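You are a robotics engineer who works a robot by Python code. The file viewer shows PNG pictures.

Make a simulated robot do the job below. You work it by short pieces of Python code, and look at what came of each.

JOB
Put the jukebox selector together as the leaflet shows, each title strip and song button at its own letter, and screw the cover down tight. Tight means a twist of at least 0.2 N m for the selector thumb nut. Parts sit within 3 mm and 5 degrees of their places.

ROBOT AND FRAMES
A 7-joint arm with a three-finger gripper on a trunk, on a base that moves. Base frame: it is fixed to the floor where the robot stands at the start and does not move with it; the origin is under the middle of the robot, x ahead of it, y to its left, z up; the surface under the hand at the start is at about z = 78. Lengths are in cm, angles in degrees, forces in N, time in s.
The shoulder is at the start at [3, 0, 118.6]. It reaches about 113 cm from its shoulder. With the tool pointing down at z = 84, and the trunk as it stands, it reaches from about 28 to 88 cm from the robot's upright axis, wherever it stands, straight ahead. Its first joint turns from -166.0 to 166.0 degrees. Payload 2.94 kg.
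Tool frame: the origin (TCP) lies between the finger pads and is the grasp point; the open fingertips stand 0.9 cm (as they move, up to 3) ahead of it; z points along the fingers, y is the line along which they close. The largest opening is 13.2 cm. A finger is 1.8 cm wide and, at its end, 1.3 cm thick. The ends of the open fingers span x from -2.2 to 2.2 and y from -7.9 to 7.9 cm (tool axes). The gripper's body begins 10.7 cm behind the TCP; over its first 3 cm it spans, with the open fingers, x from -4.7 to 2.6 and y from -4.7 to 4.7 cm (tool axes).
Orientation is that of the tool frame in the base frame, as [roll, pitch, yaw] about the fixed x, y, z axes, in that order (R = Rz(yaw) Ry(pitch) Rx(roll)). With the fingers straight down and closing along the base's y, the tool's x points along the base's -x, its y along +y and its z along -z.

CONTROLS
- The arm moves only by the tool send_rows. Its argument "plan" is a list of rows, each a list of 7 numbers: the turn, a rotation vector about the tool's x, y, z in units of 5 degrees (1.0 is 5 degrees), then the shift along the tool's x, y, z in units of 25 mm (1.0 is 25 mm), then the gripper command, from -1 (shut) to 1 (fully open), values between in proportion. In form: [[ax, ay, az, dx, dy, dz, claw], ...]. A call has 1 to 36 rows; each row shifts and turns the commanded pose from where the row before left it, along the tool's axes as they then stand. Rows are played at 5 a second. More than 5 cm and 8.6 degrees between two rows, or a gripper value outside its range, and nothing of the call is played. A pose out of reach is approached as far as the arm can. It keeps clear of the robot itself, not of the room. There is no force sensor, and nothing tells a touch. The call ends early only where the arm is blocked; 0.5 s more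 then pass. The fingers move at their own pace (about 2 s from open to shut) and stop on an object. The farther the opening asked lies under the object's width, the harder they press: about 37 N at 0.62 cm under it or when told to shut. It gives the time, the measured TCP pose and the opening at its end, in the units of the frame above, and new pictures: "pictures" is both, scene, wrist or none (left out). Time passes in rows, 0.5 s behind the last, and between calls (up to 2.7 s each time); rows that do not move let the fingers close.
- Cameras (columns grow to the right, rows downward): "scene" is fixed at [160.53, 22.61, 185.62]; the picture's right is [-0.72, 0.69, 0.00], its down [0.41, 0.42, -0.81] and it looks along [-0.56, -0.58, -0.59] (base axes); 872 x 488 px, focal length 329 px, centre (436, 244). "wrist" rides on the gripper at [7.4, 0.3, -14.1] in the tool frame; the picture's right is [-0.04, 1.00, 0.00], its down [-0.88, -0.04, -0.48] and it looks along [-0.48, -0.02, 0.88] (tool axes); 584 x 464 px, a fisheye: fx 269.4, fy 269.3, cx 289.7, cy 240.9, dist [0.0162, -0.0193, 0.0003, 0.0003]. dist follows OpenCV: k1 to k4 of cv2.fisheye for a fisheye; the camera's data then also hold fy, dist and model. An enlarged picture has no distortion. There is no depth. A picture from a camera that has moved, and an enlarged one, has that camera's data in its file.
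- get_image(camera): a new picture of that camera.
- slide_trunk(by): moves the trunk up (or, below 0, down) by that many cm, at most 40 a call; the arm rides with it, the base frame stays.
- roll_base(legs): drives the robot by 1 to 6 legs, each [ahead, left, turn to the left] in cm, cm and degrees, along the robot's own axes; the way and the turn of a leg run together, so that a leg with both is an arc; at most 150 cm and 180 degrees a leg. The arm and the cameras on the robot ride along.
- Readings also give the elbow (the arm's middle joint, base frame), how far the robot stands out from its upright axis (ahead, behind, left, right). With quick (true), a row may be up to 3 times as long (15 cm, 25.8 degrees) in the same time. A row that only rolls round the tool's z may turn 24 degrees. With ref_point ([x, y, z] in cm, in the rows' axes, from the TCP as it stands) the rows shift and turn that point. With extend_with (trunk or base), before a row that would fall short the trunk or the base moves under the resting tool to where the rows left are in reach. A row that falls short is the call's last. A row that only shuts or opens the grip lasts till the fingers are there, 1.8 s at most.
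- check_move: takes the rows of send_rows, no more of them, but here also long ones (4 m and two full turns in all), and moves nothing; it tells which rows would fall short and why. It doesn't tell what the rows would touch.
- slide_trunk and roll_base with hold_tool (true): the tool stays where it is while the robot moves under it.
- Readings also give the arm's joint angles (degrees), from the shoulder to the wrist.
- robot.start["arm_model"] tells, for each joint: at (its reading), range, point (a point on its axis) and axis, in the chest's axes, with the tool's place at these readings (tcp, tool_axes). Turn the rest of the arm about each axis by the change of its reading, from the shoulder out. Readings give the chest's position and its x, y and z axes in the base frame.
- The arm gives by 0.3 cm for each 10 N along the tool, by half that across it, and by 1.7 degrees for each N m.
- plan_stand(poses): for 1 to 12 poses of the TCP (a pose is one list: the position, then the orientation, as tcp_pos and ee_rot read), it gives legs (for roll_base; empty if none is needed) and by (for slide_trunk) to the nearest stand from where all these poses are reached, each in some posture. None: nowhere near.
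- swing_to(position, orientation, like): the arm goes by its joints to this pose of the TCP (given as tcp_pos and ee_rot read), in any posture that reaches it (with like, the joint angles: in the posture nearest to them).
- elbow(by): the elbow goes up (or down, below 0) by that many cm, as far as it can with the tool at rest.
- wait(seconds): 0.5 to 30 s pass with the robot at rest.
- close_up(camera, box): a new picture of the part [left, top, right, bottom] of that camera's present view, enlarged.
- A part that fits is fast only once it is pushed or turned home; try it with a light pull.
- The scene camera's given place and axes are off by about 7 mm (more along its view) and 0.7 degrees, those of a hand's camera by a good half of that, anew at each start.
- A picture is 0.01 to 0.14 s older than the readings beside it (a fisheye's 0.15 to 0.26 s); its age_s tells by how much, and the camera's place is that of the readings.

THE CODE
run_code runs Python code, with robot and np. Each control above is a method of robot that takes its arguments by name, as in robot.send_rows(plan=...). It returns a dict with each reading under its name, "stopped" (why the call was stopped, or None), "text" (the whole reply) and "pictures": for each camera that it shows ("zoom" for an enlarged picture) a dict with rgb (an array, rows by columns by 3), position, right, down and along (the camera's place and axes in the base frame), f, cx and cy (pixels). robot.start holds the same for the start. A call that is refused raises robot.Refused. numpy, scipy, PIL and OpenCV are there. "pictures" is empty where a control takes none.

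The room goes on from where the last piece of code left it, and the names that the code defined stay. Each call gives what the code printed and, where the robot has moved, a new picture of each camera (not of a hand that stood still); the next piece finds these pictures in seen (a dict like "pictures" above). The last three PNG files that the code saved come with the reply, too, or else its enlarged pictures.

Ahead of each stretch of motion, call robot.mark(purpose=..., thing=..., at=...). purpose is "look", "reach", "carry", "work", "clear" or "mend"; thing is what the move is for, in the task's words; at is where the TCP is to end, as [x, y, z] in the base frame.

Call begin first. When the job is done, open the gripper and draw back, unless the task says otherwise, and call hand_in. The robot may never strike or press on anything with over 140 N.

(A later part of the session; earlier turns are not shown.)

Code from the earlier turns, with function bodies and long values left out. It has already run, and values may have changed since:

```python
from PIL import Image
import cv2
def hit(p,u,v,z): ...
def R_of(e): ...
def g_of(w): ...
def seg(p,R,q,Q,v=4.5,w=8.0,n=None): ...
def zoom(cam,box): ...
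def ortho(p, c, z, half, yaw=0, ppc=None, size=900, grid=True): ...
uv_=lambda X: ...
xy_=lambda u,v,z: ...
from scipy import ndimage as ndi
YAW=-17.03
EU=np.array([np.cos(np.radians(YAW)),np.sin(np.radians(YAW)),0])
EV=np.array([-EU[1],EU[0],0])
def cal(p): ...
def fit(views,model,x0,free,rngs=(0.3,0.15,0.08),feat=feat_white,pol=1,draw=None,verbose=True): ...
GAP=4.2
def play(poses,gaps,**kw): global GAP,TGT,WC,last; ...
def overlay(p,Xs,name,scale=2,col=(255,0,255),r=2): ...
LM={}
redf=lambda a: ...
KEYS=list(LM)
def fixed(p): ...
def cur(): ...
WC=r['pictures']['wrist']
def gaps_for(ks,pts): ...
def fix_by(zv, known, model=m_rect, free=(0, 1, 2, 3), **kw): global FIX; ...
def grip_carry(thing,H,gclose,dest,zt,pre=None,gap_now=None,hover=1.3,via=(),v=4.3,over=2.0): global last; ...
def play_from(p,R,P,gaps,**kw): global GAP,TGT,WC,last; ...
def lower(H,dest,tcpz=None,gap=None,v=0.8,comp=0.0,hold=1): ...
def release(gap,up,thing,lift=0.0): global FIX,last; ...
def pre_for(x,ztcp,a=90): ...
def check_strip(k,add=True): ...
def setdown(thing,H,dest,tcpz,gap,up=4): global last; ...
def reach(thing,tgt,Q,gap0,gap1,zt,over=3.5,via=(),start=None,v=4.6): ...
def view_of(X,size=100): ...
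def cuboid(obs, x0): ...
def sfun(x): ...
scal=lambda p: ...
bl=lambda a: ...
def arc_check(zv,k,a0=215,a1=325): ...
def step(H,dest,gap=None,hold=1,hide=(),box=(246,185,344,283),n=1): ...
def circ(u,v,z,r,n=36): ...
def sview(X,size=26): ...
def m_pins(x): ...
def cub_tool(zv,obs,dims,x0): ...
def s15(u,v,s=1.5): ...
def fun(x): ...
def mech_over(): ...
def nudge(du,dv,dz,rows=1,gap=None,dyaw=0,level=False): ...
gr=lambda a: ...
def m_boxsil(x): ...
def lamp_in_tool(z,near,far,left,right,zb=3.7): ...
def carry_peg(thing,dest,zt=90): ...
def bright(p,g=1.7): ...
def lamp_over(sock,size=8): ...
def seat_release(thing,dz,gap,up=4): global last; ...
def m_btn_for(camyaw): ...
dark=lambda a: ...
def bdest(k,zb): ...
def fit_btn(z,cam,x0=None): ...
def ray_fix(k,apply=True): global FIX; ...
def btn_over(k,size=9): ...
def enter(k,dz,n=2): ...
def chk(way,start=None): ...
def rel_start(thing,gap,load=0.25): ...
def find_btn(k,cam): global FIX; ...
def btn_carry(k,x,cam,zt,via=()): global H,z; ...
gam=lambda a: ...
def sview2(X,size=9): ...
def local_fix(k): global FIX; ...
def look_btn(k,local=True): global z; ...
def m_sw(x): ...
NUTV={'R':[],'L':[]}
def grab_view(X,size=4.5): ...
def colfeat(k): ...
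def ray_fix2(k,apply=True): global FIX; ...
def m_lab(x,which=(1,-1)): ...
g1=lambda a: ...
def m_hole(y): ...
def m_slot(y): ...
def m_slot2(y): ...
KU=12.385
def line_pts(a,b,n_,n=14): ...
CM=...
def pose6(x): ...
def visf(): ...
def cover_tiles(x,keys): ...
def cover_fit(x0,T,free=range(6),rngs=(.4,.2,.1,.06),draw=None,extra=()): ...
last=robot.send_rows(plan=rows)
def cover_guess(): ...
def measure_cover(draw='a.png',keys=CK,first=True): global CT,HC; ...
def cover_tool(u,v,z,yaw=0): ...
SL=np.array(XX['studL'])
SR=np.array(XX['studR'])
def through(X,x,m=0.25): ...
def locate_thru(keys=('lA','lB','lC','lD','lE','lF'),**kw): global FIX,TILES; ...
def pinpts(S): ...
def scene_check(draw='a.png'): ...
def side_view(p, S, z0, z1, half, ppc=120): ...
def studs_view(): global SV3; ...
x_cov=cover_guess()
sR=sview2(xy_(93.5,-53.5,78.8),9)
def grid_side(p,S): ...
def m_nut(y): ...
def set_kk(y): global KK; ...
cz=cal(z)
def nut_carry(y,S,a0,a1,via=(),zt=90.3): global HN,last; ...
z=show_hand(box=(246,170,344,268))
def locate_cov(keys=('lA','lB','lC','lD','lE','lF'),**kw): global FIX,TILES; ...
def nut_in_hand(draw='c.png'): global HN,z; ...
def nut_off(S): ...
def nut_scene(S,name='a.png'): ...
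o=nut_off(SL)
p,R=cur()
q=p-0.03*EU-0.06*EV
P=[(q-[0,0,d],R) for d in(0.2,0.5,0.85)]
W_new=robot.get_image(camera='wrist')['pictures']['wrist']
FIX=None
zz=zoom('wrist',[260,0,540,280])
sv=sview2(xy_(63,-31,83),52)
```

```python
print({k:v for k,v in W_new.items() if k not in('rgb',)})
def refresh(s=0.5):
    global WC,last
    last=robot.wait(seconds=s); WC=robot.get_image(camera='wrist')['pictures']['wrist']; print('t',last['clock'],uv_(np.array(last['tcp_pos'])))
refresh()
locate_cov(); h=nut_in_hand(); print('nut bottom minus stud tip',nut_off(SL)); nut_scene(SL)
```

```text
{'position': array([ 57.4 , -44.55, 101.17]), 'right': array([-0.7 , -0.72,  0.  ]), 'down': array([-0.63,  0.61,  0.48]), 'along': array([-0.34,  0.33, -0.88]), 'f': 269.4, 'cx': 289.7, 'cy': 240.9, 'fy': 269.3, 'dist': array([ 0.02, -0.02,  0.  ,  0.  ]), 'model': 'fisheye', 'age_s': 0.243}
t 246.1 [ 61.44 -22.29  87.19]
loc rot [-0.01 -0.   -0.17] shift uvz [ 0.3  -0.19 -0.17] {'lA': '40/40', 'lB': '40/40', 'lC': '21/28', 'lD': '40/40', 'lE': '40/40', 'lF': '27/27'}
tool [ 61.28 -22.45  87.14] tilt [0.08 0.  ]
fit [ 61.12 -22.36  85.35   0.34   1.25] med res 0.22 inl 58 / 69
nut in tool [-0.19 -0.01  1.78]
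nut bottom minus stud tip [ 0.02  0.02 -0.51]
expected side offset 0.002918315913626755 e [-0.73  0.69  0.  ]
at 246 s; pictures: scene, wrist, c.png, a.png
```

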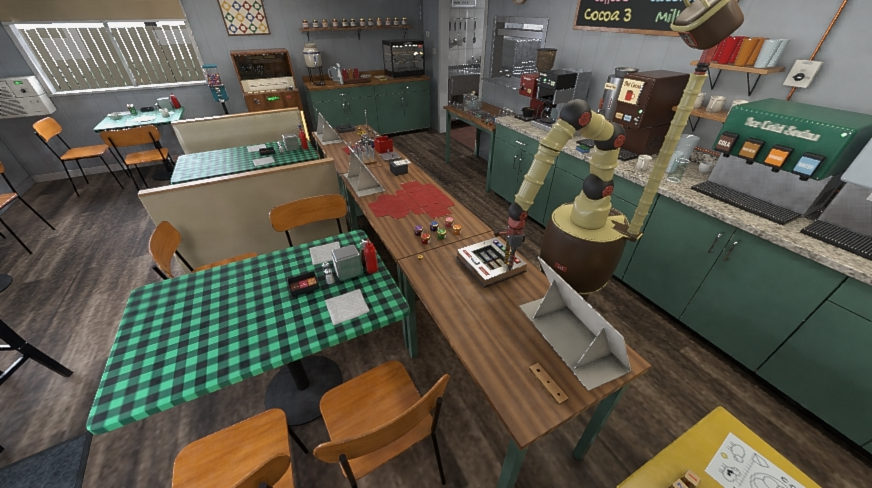

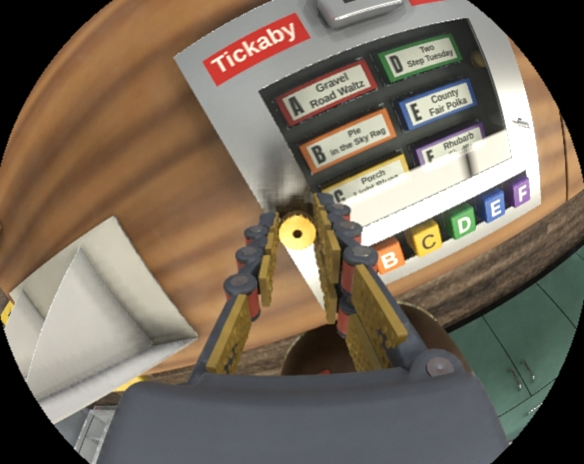

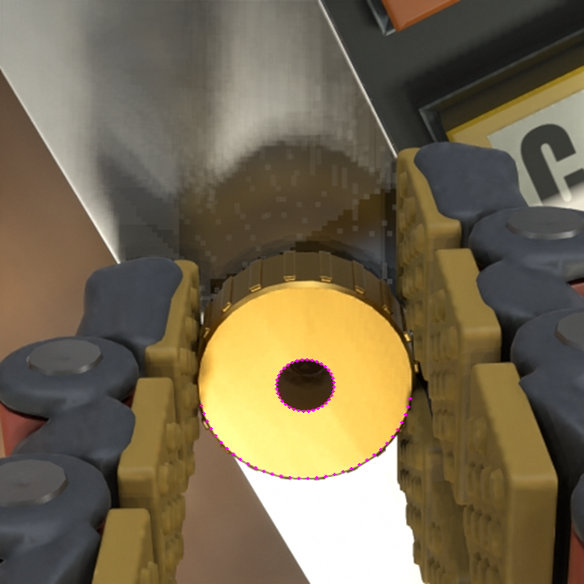

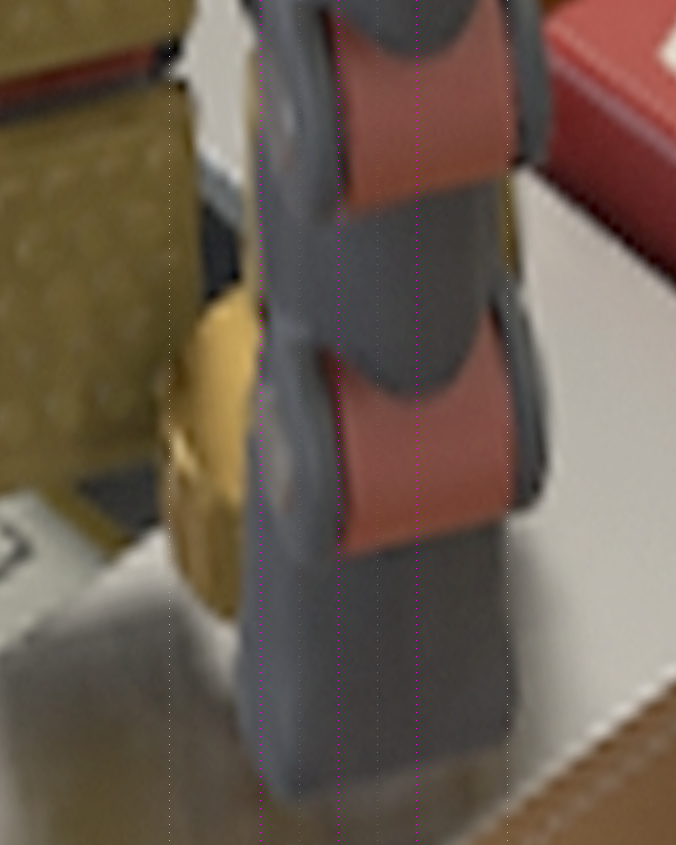

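```python
p,R=cur(); SCN0=sview2(SL+[0,0,0.5],9)
P=[(p-[0,0,d],R) for d in(0.25,0.5)]; play(P+[P[-1]]*2,1.8)
locate_cov(); h=nut_in_hand(); print('nut bottom minus stud tip',nut_off(SL)); nut_scene(SL)
```

```text
t 247.0 uvz [ 61.   -22.27  86.95] err cam [-0.29  0.17  0.31] read [0.08 0.12 0.41] rerr [-0.01  0.03  0.01] [0.05 0.   0.09] gap 2.49 stopped None j [23.4, 6.0, 46.4, 107.5, 0.2, 20.0, -161.7]
loc rot [ 0.1  -0.    0.07] shift uvz [ 0.23 -0.22 -0.08] {'lA': '40/40', 'lB': '40/40', 'lC': '27/28', 'lD': '40/40', 'lE': '40/40', 'lF': '29/29'}
tool [ 61.21 -22.48  86.88] tilt [ 0.12 -0.08]
fit [ 61.16 -22.45  85.31   0.34   1.25] med res 0.58 inl 52 / 62
nut in tool [-0.06 -0.01  1.57]
nut bottom minus stud tip [-0.06 -0.   -0.76]
expected side offset 0.03676145090451105 e [-0.73  0.69  0.  ]
at 247 s; pictures: scene, wrist, c.png, a.png
```

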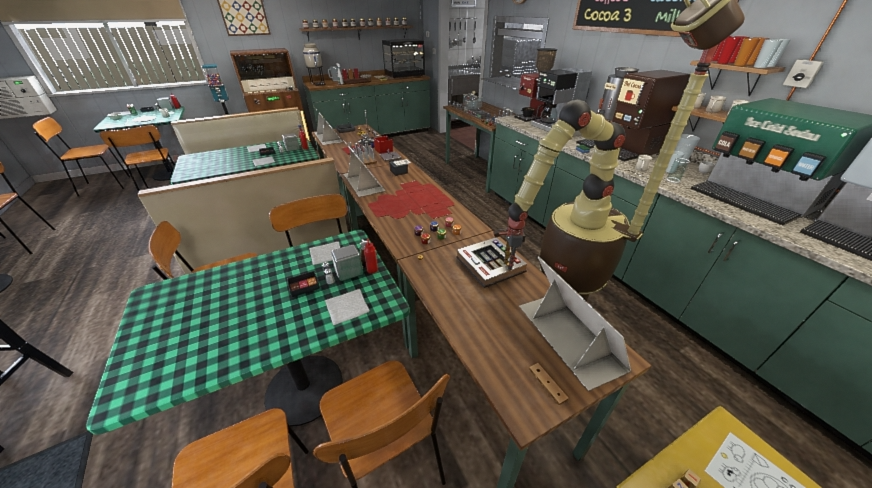

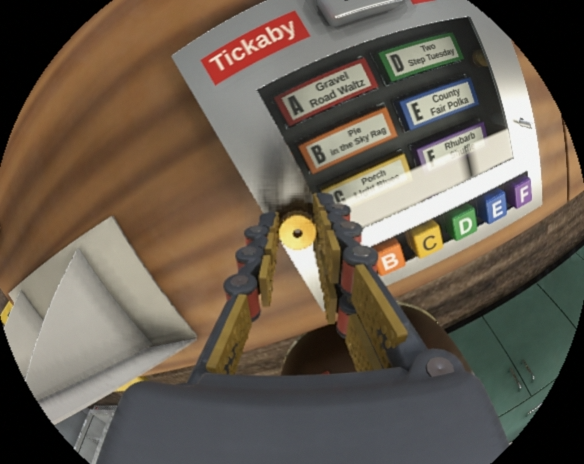

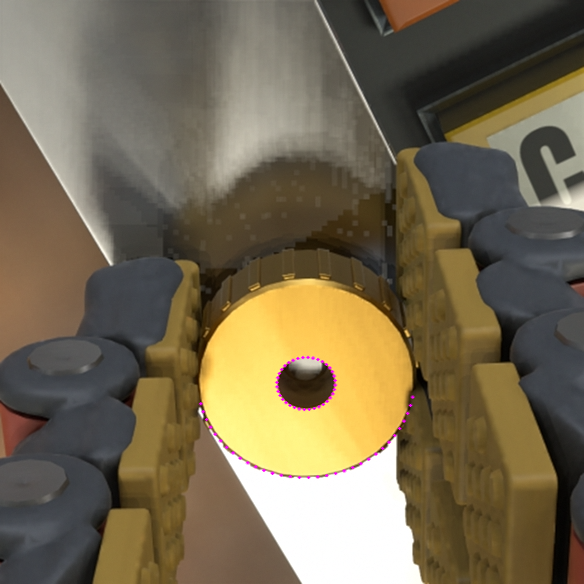

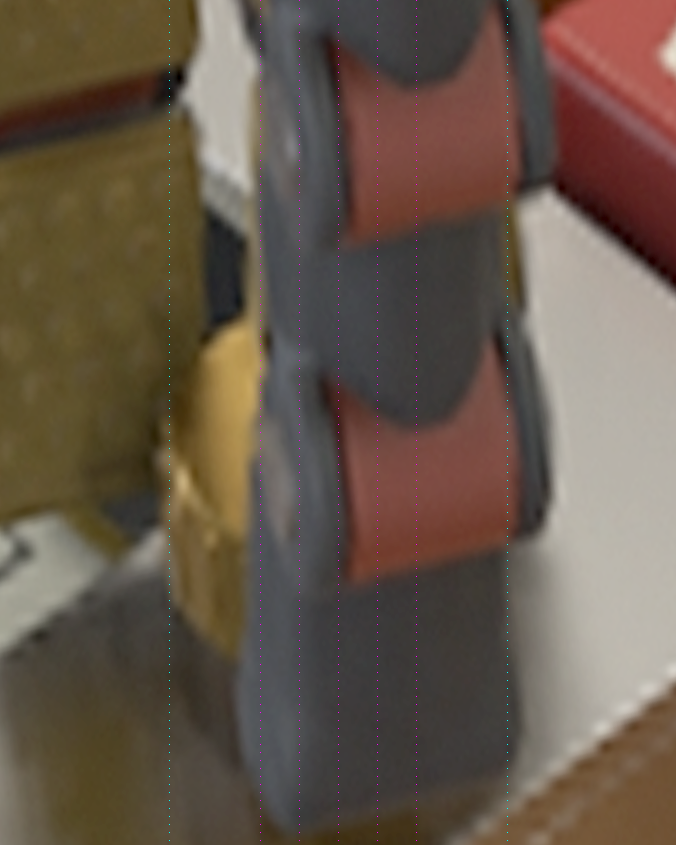

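```python
def turn(degs,dz=0.0,gap=None,dxy=(0,0),hold=1):
    """roll rows about the tool's z (clockwise from above when positive), with an even descent"""
    global last,WC,GAP
    g=g_of(GAP if gap is None else gap); T=sum(abs(d) for d in degs)
    rows=[[0,0,d/5,0,0,dz*abs(d)/T/2.5,g] for d in degs]+[[0,0,0,0,0,0,g]]*hold
    last=robot.send_rows(plan=rows,pictures='wrist'); WC=last['pictures']['wrist']
    print('t',last['clock'],'read',uv_(np.array(last['tcp_pos'])),'rot',last['ee_rot'],'gap',last['finger_gap'],'stopped',last['stopped'],'j',last['joint angles'])
print(last['ee_rot'])
robot.mark(purpose='work',thing='selector thumb nut',at=np.r_[SL[:2],86.2].tolist())
try: turn([8,16,20,20,20,20,12,4],dz=0.08)
except robot.Refused as e: print('refused',e)
HN=np.array([-0.15,-0.01,1.75])
locate_cov(); h=nut_in_hand(); print('nut bottom minus stud tip',nut_off(SL)); nut_scene(SL)
```

```text
[-180.0, 0.1, -41.8]
t 249.1 read [ 61.03 -22.38  87.  ] rot [179.9, -0.6, -161.9] gap 2.41 stopped None j [22.9, 6.4, 46.1, 107.6, -1.4, 20.5, -39.6]
loc rot [-0.04  0.07  0.39] shift uvz [ 0.03 -0.17 -0.02] {'lA': '40/40', 'lB': '40/40', 'lC': '40/40', 'lD': '40/40', 'lE': '40/40', 'lF': '39/39'}
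tool [ 61.16 -22.39  86.87] tilt [0.8  0.39]
fit [ 61.08 -22.45  85.3    0.34   1.25] med res 0.47 inl 48 / 63
nut in tool [ 0.08 -0.01  1.58]
nut bottom minus stud tip [ 0.16  0.05 -0.73]
expected side offset -0.08862439072555879 e [-0.73  0.69  0.  ]
at 249 s; pictures: scene, wrist, c.png, a.png
```

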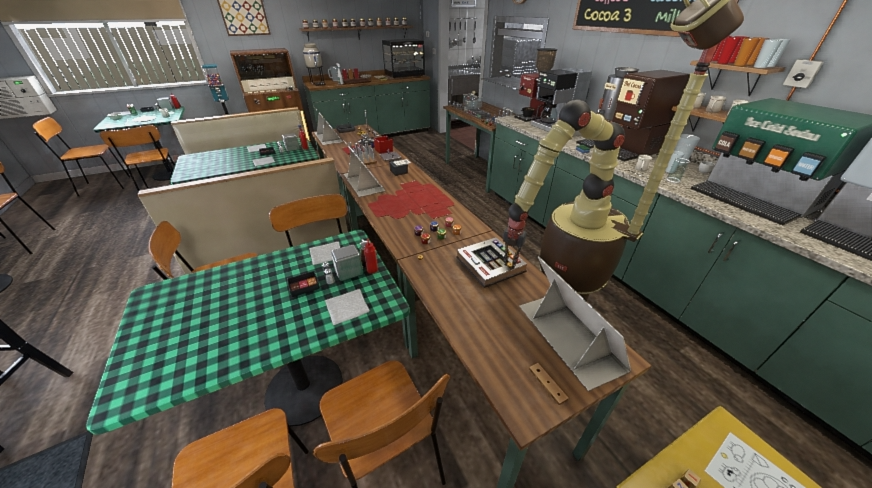

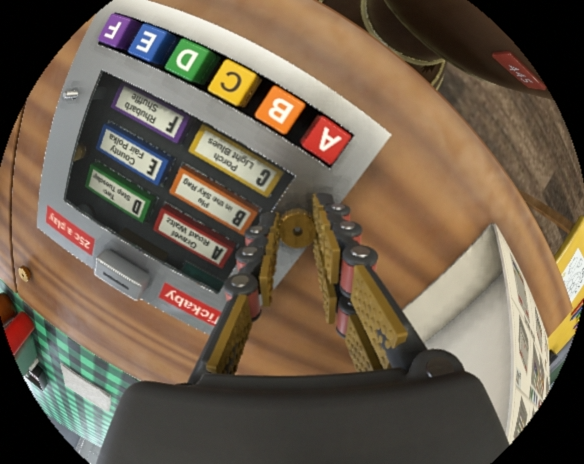

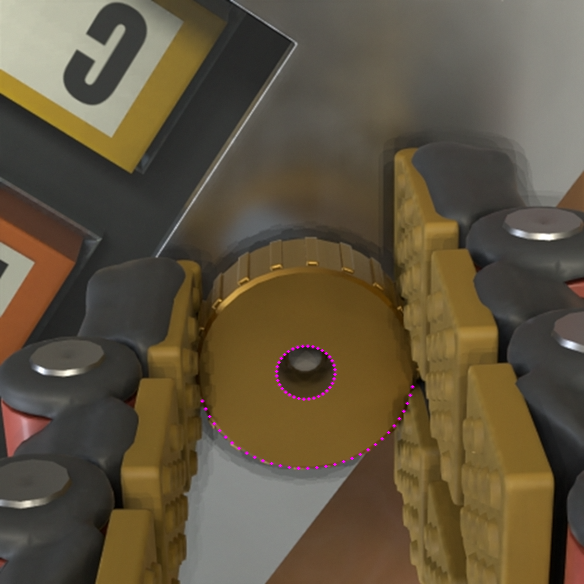

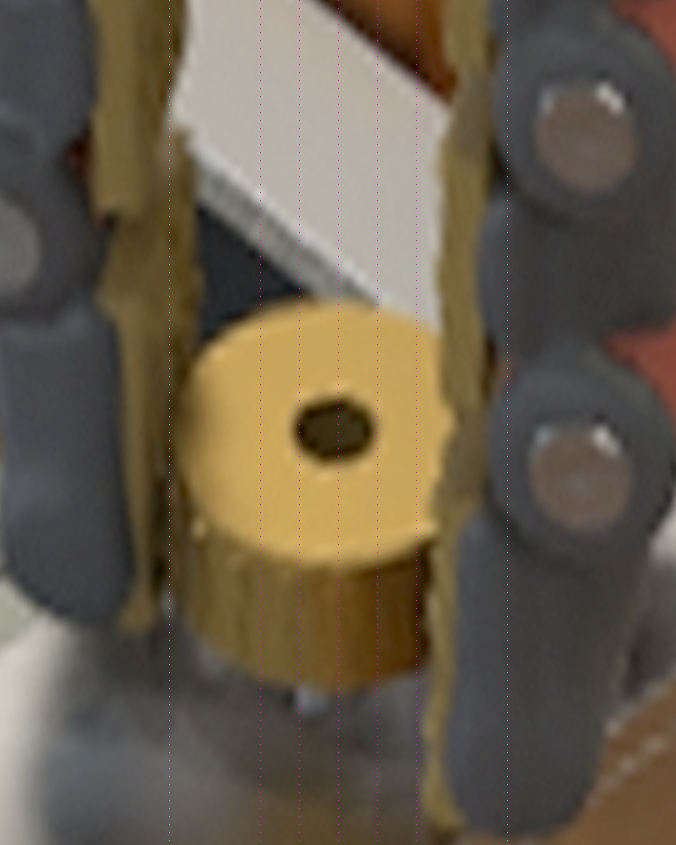

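```python
turn([10,20,22,22,22,22,22,22,20,12,4],dz=0.1)
HN=np.array([0.0,-0.01,1.65])
locate_cov(); h=nut_in_hand(); print('nut bottom minus stud tip',nut_off(SL)); nut_scene(SL)
```

```text
t 251.5 read [ 61.17 -22.17  86.78] rot [-179.8, 0.6, 0.4] gap 2.41 stopped None j [23.1, 6.8, 45.7, 107.8, 0.0, 20.3, 156.6]
loc rot [0.06 0.05 0.06] shift uvz [-0.01  0.15  0.3 ] {'lA': '14/29', 'lB': '7/20', 'lC': '4/9', 'lD': '19/38', 'lE': '16/35', 'lF': '10/26'}
tool [ 60.91 -22.15  87.09] tilt [ 0.6  -0.12]
fit [ 60.97 -22.11  85.58   0.34   1.25] med res 0.52 inl 51 / 61
nut in tool [ 0.08 -0.01  1.51]
nut bottom minus stud tip [-0.22  0.24 -0.41]
expected side offset 0.31069189956043464 e [-0.73  0.69  0.  ]
at 252 s; pictures: scene, wrist, c.png, a.png
```

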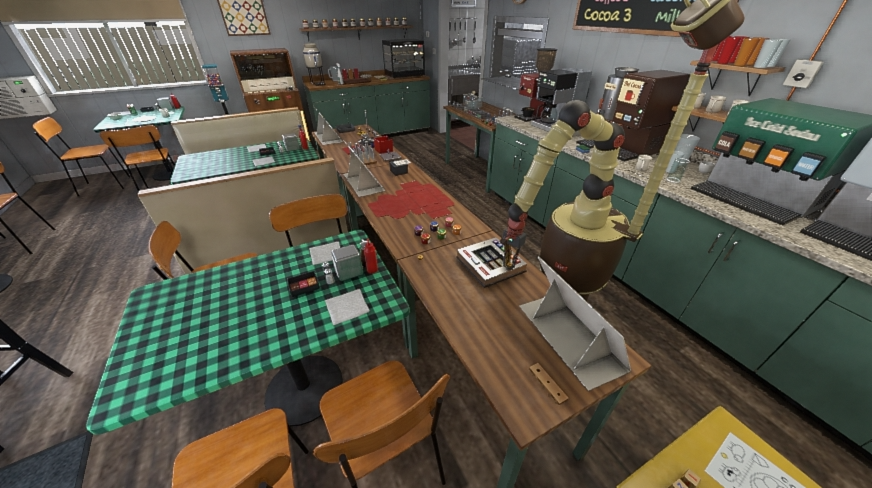

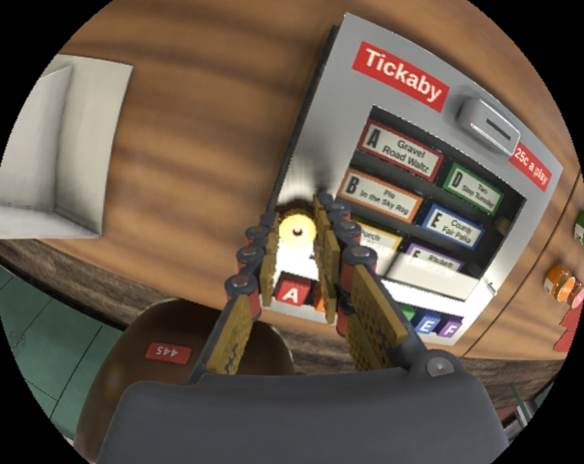

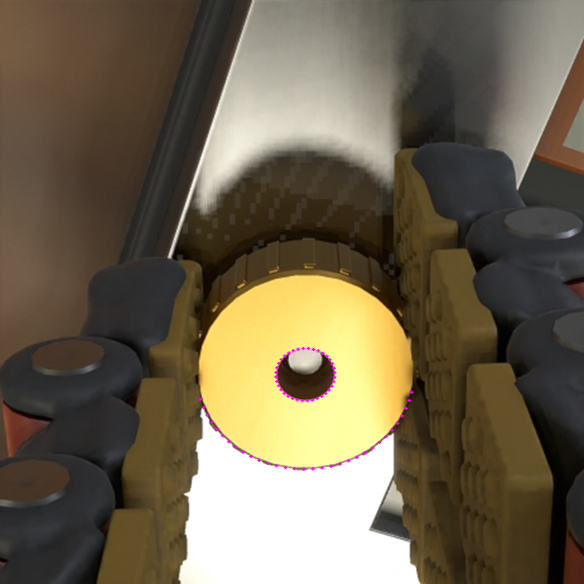

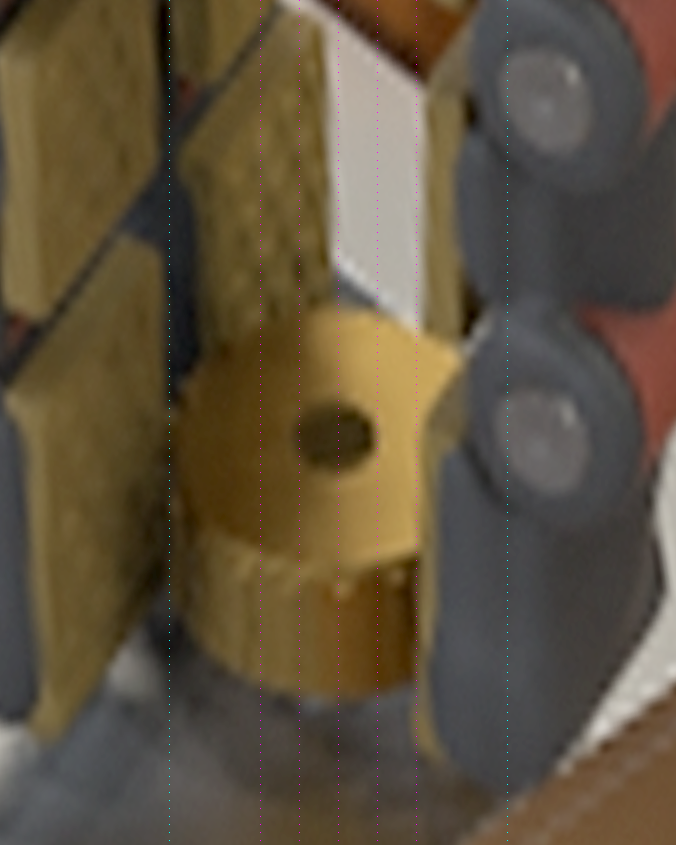

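```python
def prof(total,mx=24.0):
    n=int(np.ceil((abs(total)-24)/mx))+2; w=np.ones(n); w[0]=w[-1]=0.5
    d=w/w.sum()*abs(total)
    while d.max()>mx: w=np.r_[0.5,np.ones(len(w)-1),0.5]; d=w/w.sum()*abs(total)
    return np.sign(total)*d
def roll_rows(total,dz,gap,dxy=None):
    d=prof(total,23.8); return [[0,0,x/5,0,0,dz*x/total/2.5,g_of(gap)] for x in d]
def send(rows,gap):
    global last,WC,GAP
    last=robot.send_rows(plan=rows,pictures='wrist'); WC=last['pictures']['wrist']; GAP=gap
    print('t',last['clock'],'read',uv_(np.array(last['tcp_pos'])),'rot',last['ee_rot'],'gap',last['finger_gap'],'stopped',last['stopped'],'j',last['joint angles'])
still=lambda gap:[0,0,0,0,0,0,g_of(gap)]
robot.mark(purpose='work',thing='selector thumb nut',at=np.r_[SL[:2],87.2].tolist())
rows=[[0,0,0,0,0,-0.2/2.5,g_of(1.8)],still(3.6)]+roll_rows(-320,-0.5,3.6)+[still(3.6)]*2
print(len(rows)); send(rows,3.6)
HN=np.array([0.0,-0.01,2.0])
locate_cov(); h=nut_in_hand(); nut_scene(SL)
```

```text
19
t 255.8 read [ 61.53 -22.23  87.35] rot [-180.0, 0.3, -39.9] gap 3.59 stopped None j [23.4, 5.8, 45.1, 108.5, 0.8, 20.7, -164.2]
loc rot [-0.03  0.01 -0.49] shift uvz [ 0.2  -0.2  -0.06] {'lA': '40/40', 'lB': '40/40', 'lC': '22/26', 'lD': '40/40', 'lE': '40/40', 'lF': '27/27'}
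tool [ 61.3  -22.42  87.11] tilt [ 0.2  -0.17]
fit [ 61.17 -22.47  85.28   0.34   1.25] med res 0.52 inl 54 / 62
nut in tool [-0.09  0.1   1.83]
expected side offset -0.1694034917265104 e [-0.73  0.69  0.  ]
at 256 s; pictures: scene, wrist, c.png, a.png
```

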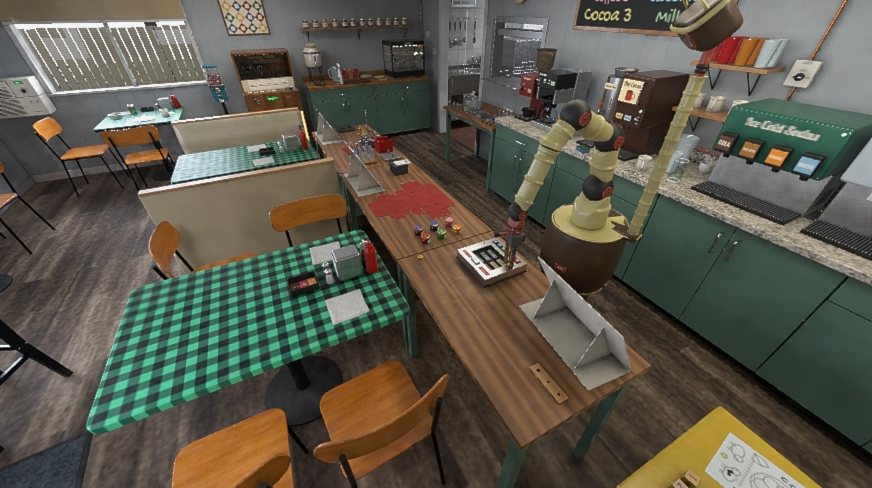

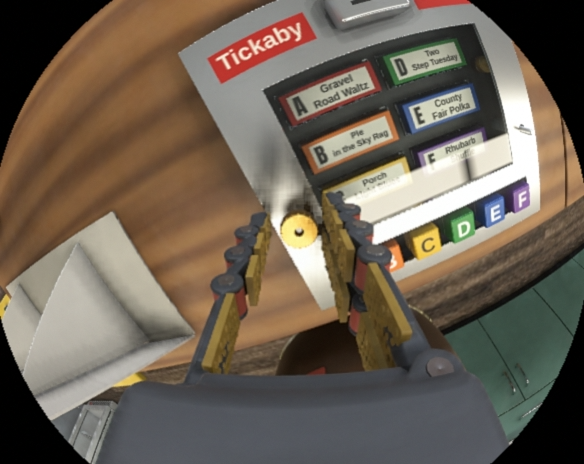

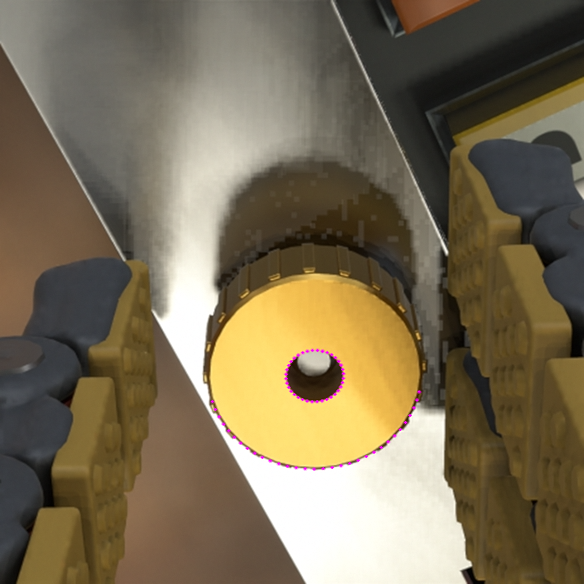

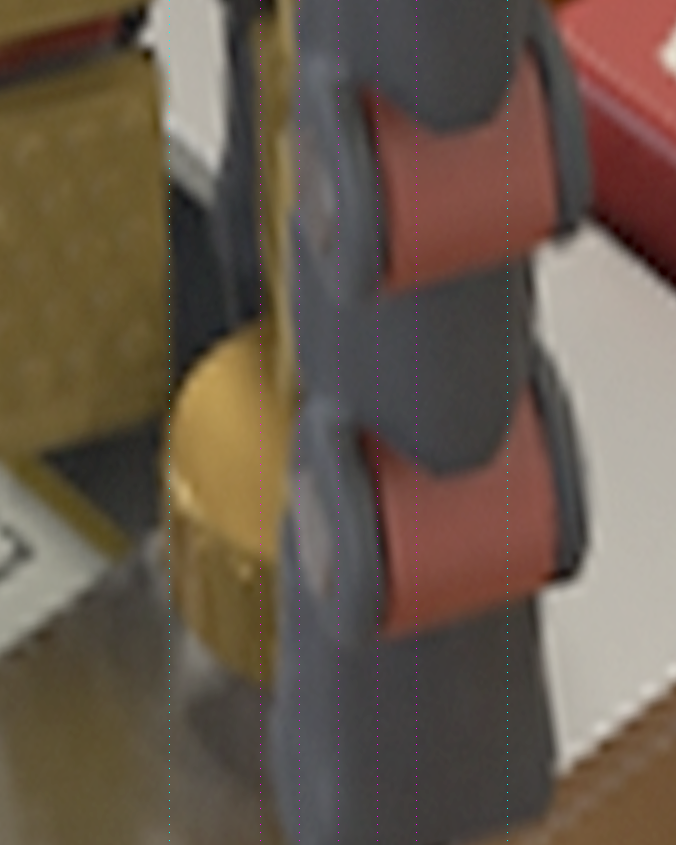

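```python
def shift_row(du,dv,dz,gap):
    R=R_of(last['ee_rot']); d=R.inv().apply(du*EU+dv*EV+np.array([0,0,dz]))/2.5
    return [0,0,0,*d,g_of(gap)]
def tip_depth():
    """how far the stud's tip stands over (+) the nut's top, from the wrist picture"""
    global z
    z=zoom('wrist',(246,170,344,268)); return z
def cycle(total=326,gc=2.1,pre=None,pitch=0.1):
    rows=([pre] if pre is not None else [])+[still(gc)]+roll_rows(total,pitch*total/360,gc)+[still(3.6)]+roll_rows(-total,0,3.6)+[still(3.6)]
    send(rows,3.6)
LOG=[]
def note_state(S):
    locate_cov(); h=nut_in_hand(None); sv=sview2(S+[0,0,0.5],9); im,e=side_view(sv,S,82.5,86.8,2.0,100)
    LOG.append((z['rgb'][220:500,170:450].copy(),im))
    Image.fromarray(np.vstack([np.hstack([cv2.resize(a,(400,400)) for a,b in LOG[-4:]]),np.hstack([b for a,b in LOG[-4:]])])).save('a.png')
note_state(SL)
cycle(pre=shift_row(-0.13,0,0,3.6)); note_state(SL)
cycle(); note_state(SL)
```

```text
loc rot [-0.04  0.01 -0.49] shift uvz [ 0.2  -0.2  -0.06] {'lA': '40/40', 'lB': '40/40', 'lC': '19/24', 'lD': '40/40', 'lE': '40/40', 'lF': '27/27'}
tool [ 61.3  -22.42  87.11] tilt [ 0.2  -0.16]
fit [ 61.17 -22.47  85.28   0.34   1.25] med res 0.55 inl 54 / 62
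nut in tool [-0.09  0.1   1.83]
t 263.6 read [ 61.28 -22.07  87.19] rot [179.9, 0.1, -39.8] gap 3.6 stopped None j [23.1, 6.1, 44.5, 109.2, -0.2, 20.2, -163.0]
loc rot [-0.02 -0.01 -0.09] shift uvz [-0.28 -0.16  0.01] {'lA': '10/20', 'lB': '4/19', 'lC': '5/11', 'lD': '14/34', 'lE': '9/19', 'lF': '17/36'}
tool [ 60.6  -22.24  87.18] tilt [0.19 0.1 ]
fit [ 60.67 -22.36  85.29   0.34   1.25] med res 0.51 inl 58 / 66
nut in tool [0.11 0.08 1.89]
t 271.4 read [ 61.38 -22.13  87.18] rot [180.0, 0.2, -39.7] gap 3.56 stopped None j [23.3, 6.4, 44.1, 109.3, -0.1, 20.0, -163.5]
loc rot [-0.   -0.04 -0.12] shift uvz [-0.29 -0.26 -0.23] {'lA': '4/11', 'lB': '14/28', 'lC': '4/13', 'lD': '16/34', 'lE': '13/16', 'lF': '19/39'}
tool [ 60.79 -22.54  86.91] tilt [0.06 0.07]
fit [ 60.75 -22.63  85.01   0.34   1.25] med res 0.48 inl 60 / 69
nut in tool [0.01 0.09 1.9 ]
at 271 s; pictures: scene, wrist, a.png
```

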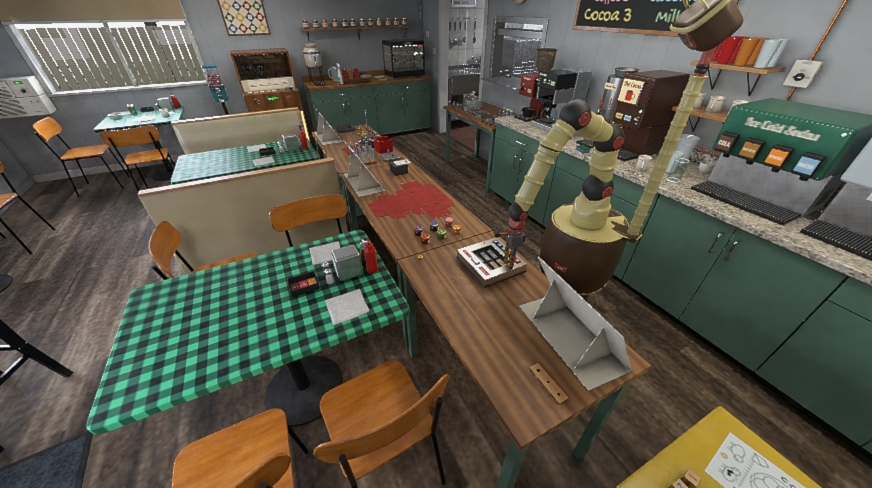

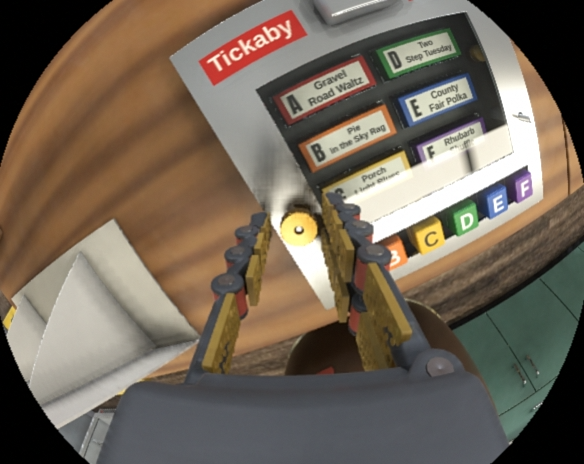

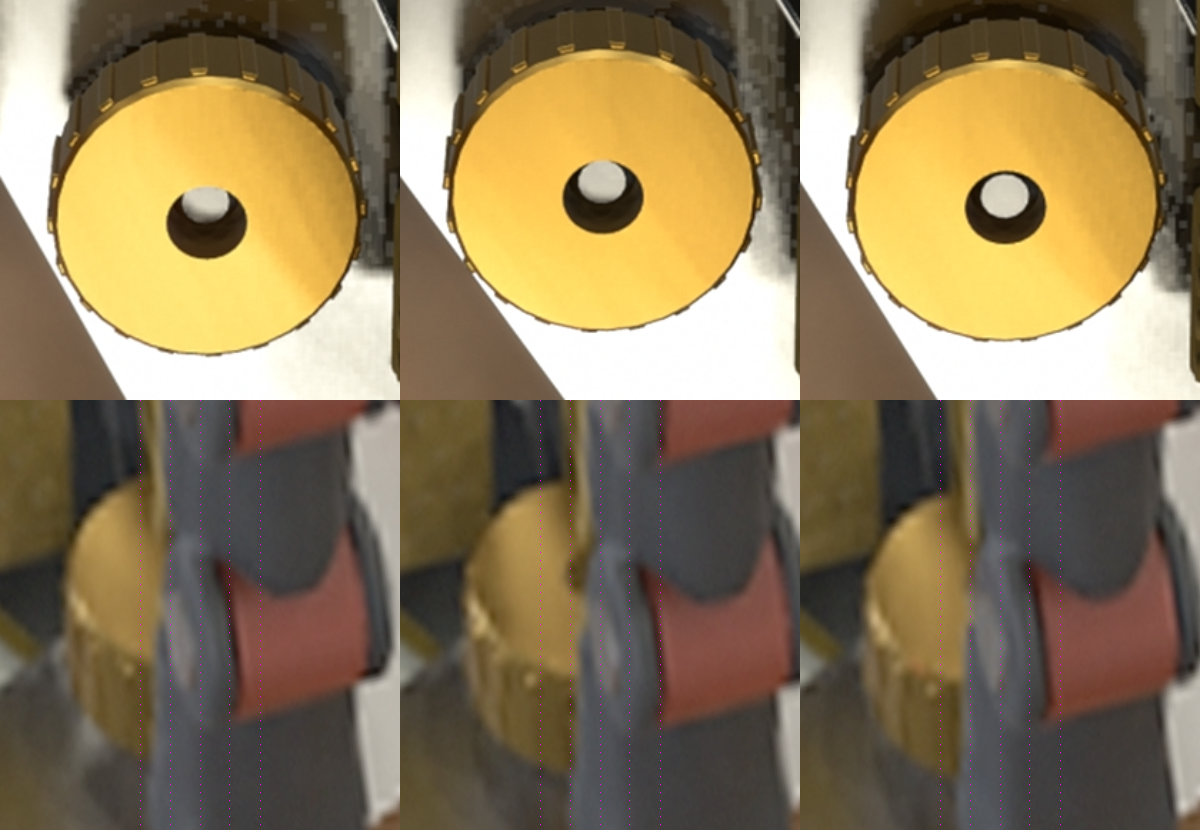

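```python
def base_check():
    t,R=pose6(x_cov); V=[sview2(t+R.apply([KU,7,0]),26),sview2(t+R.apply([KU,-7,0]),26)]
    P=np.vstack([CM['labL'][0],CM['labR'][0]]);N=np.vstack([CM['labL'][1],CM['labR'][1]])
    def m(y): t,R=pose6(y); return t+R.apply(P),R.apply(N)
    y=fit(V,m,XB,[0,1,3],feat=redf,pol=0,rngs=(.4,.2,.1,.06),verbose=False); print('base',y[[0,1,3]]); return y
XB=x_cov.copy(); XB0=XB=base_check()
def tip_height():
    """stud tip over (+) or under (-) the nut's top, by parallax in the wrist picture"""
    p,R=cur(); cz=cal(z); c=xy_(*YN[:3]); 
    im,f=ortho(cz,c[:2],c[2],0.9,YAW,150); a=im.astype(float); m=(a[...,2]>0.72*a[...,0])&(a[...,2]>110)
    lab,n=ndi.label(m)
    if n==0: return None
    i=1+np.argmax([(lab==j).sum() for j in range(1,n+1)]); ii,jj=np.nonzero(lab==i); X=f(jj.mean(),ii.mean())
    d=c-cz['position']; h=d[:2]/np.linalg.norm(d[:2]); return ((X-c)[:2]@h)/(np.linalg.norm(d[:2])/-d[2]),len(ii)/150**2
def nut_in_hand(draw='c.png'):
    global z,YN,FIX
    FIX=None; z=zoom('wrist',(246,170,344,268)); cz=fixed(z); p,R=cur()
    X0=uv_(p+R.apply(HN)); set_kk(X0)
    y=fit([cz],m_nut,[*X0,0.337,1.265],[0,1],feat=g1,pol=0,rngs=(.25,.12),verbose=False)
    y=fit([cz],m_nut,y,[0,1,2],feat=lambda a:a.astype(np.float32),pol=0,rngs=(.06,.04),draw=draw,verbose=False); YN=y
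    h=R.inv().apply(xy_(*y[:3])-p); print('nut in tool',h,'tip',tip_height()); return h
def note_state(S):
    global XB
    h=nut_in_hand(None); sv=sview2(S+[0,0,0.5],9); im,e=side_view(sv,S,82.5,86.8,2.0,100)
    LOG.append((z['rgb'][220:500,170:450].copy(),im))
    Image.fromarray(np.vstack([np.hstack([cv2.resize(a,(400,400)) for a,b in LOG[-4:]]),np.hstack([b for a,b in LOG[-4:]])])).save('a.png')
    XB=base_check(); return h
nut_in_hand()
for i in range(4):
    cycle(); h=note_state(SL)
    if np.abs(XB-XB0)[[0,1]].max()>0.3 or abs(XB[3]-XB0[3])>1: print('base moved'); break
```

```text
base [ 61.11 -33.24   0.37]
nut in tool [-0.05  0.1   2.03] tip (np.float64(-0.2261583294434518), 0.11902222222222222)
t 279.5 read [ 61.26 -22.23  86.92] rot [179.7, 0.0, -39.6] gap 3.56 stopped None j [23.2, 6.6, 44.3, 109.4, -0.4, 19.5, -163.0]
nut in tool [-0.06  0.03  2.01] tip (np.float64(-0.13963301780293005), 0.12257777777777777)
base [ 61.11 -33.25   0.38]
t 287.5 read [ 61.32 -22.24  86.71] rot [-179.9, 0.3, -39.7] gap 3.56 stopped None j [23.5, 7.1, 44.0, 109.4, 1.0, 19.5, -164.5]
nut in tool [-0.03  0.03  1.86] tip (np.float64(-0.08766039489681747), 0.12368888888888889)
base [ 61.11 -33.25   0.39]
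t 295.4 read [ 61.43 -22.06  86.65] rot [179.9, 0.2, -39.5] gap 3.51 stopped None j [23.0, 7.3, 43.8, 109.4, -0.3, 19.6, -163.1]
nut in tool [0.02 0.12 1.85] tip (np.float64(-0.08709090562098044), 0.12275555555555556)
base [ 61.11 -33.23   0.32]
t 303.2 read [ 61.42 -22.33  86.46] rot [179.9, 0.4, -39.7] gap 3.62 stopped None j [23.3, 7.7, 43.8, 109.3, 0.3, 19.4, -163.7]
nut in tool [-0.03 -0.02  1.64] tip (np.float64(-0.08646916848765433), 0.12302222222222223)
base [ 61.12 -33.2    0.28]
at 303 s; pictures: scene, wrist, c.png, a.png
```

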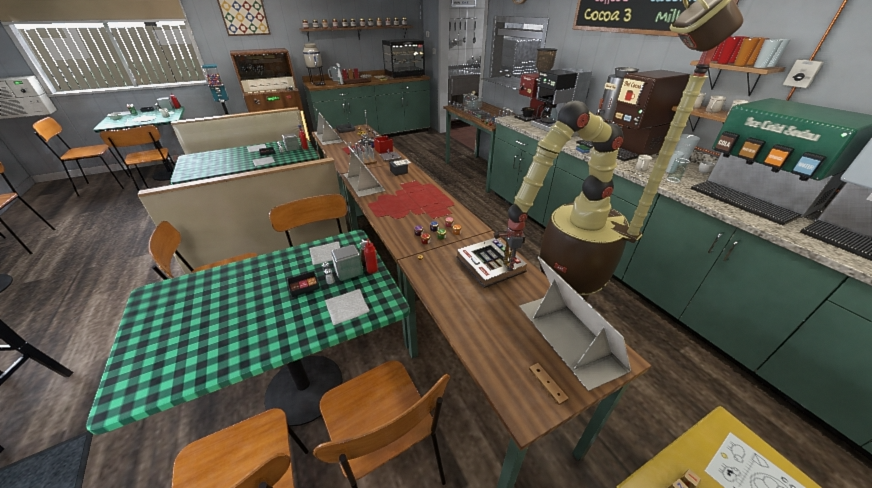

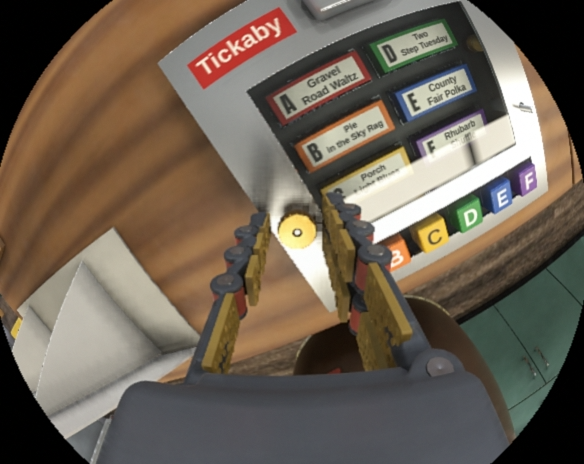

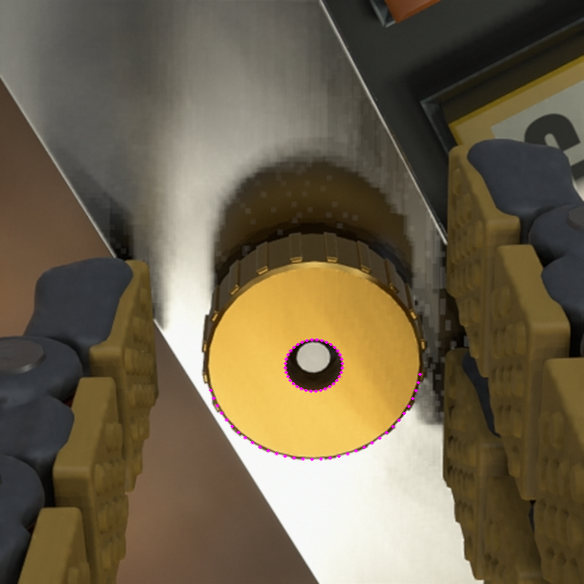

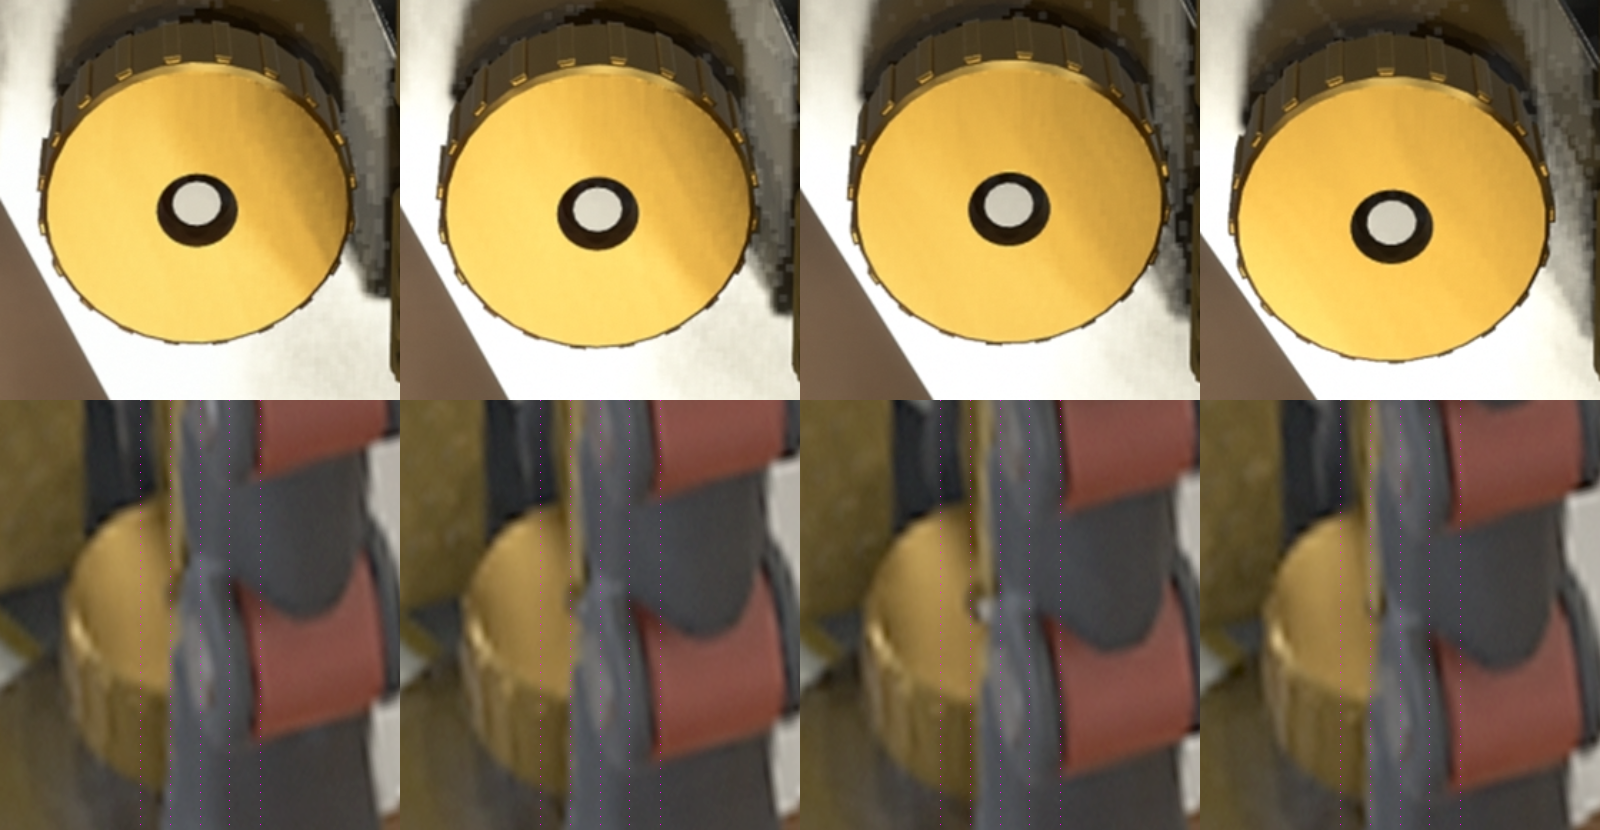

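```python
ims=[]
for v,c in((NUTV['L'][1],None),(cz,(70.79,-8.70,79.35))):
    if c is None: c=uv_(hit(v,(655.3-400)*1.46,152*1.46,79.39))
    X=xy_(*c); d=X-v['position']; az=np.degrees(np.arctan2(d[1],d[0])); print('tan',np.linalg.norm(d[:2])/-d[2])
    im,f=ortho(v,X[:2],X[2],0.5,az,600); ims.append((255*(im/255.)**0.5).astype(np.uint8))
Image.fromarray(np.hstack(ims)).save('a.png')
ims=[]
for v in NUTV['R'][:3]+[sR]:
    X=xy_(93.5,-53.6,79.3); im,e=side_view(v,X,76.5,80.7,2.2,110); ims.append(im)
Image.fromarray(np.hstack(ims)).save('b.png')
nv=view_of(xy_(93.5,-53.6,79),80); sv=sview2(SL,9); Image.fromarray(cv2.resize(bright(sv,1.2)['rgb'][100:400,280:600],None,fx=3,fy=3,interpolation=cv2.INTER_CUBIC)).save('c.png')
```

```text
tan 0.3596387499880117
tan 0.44023182428857954
at 303 s; pictures: a.png, b.png, c.png
```

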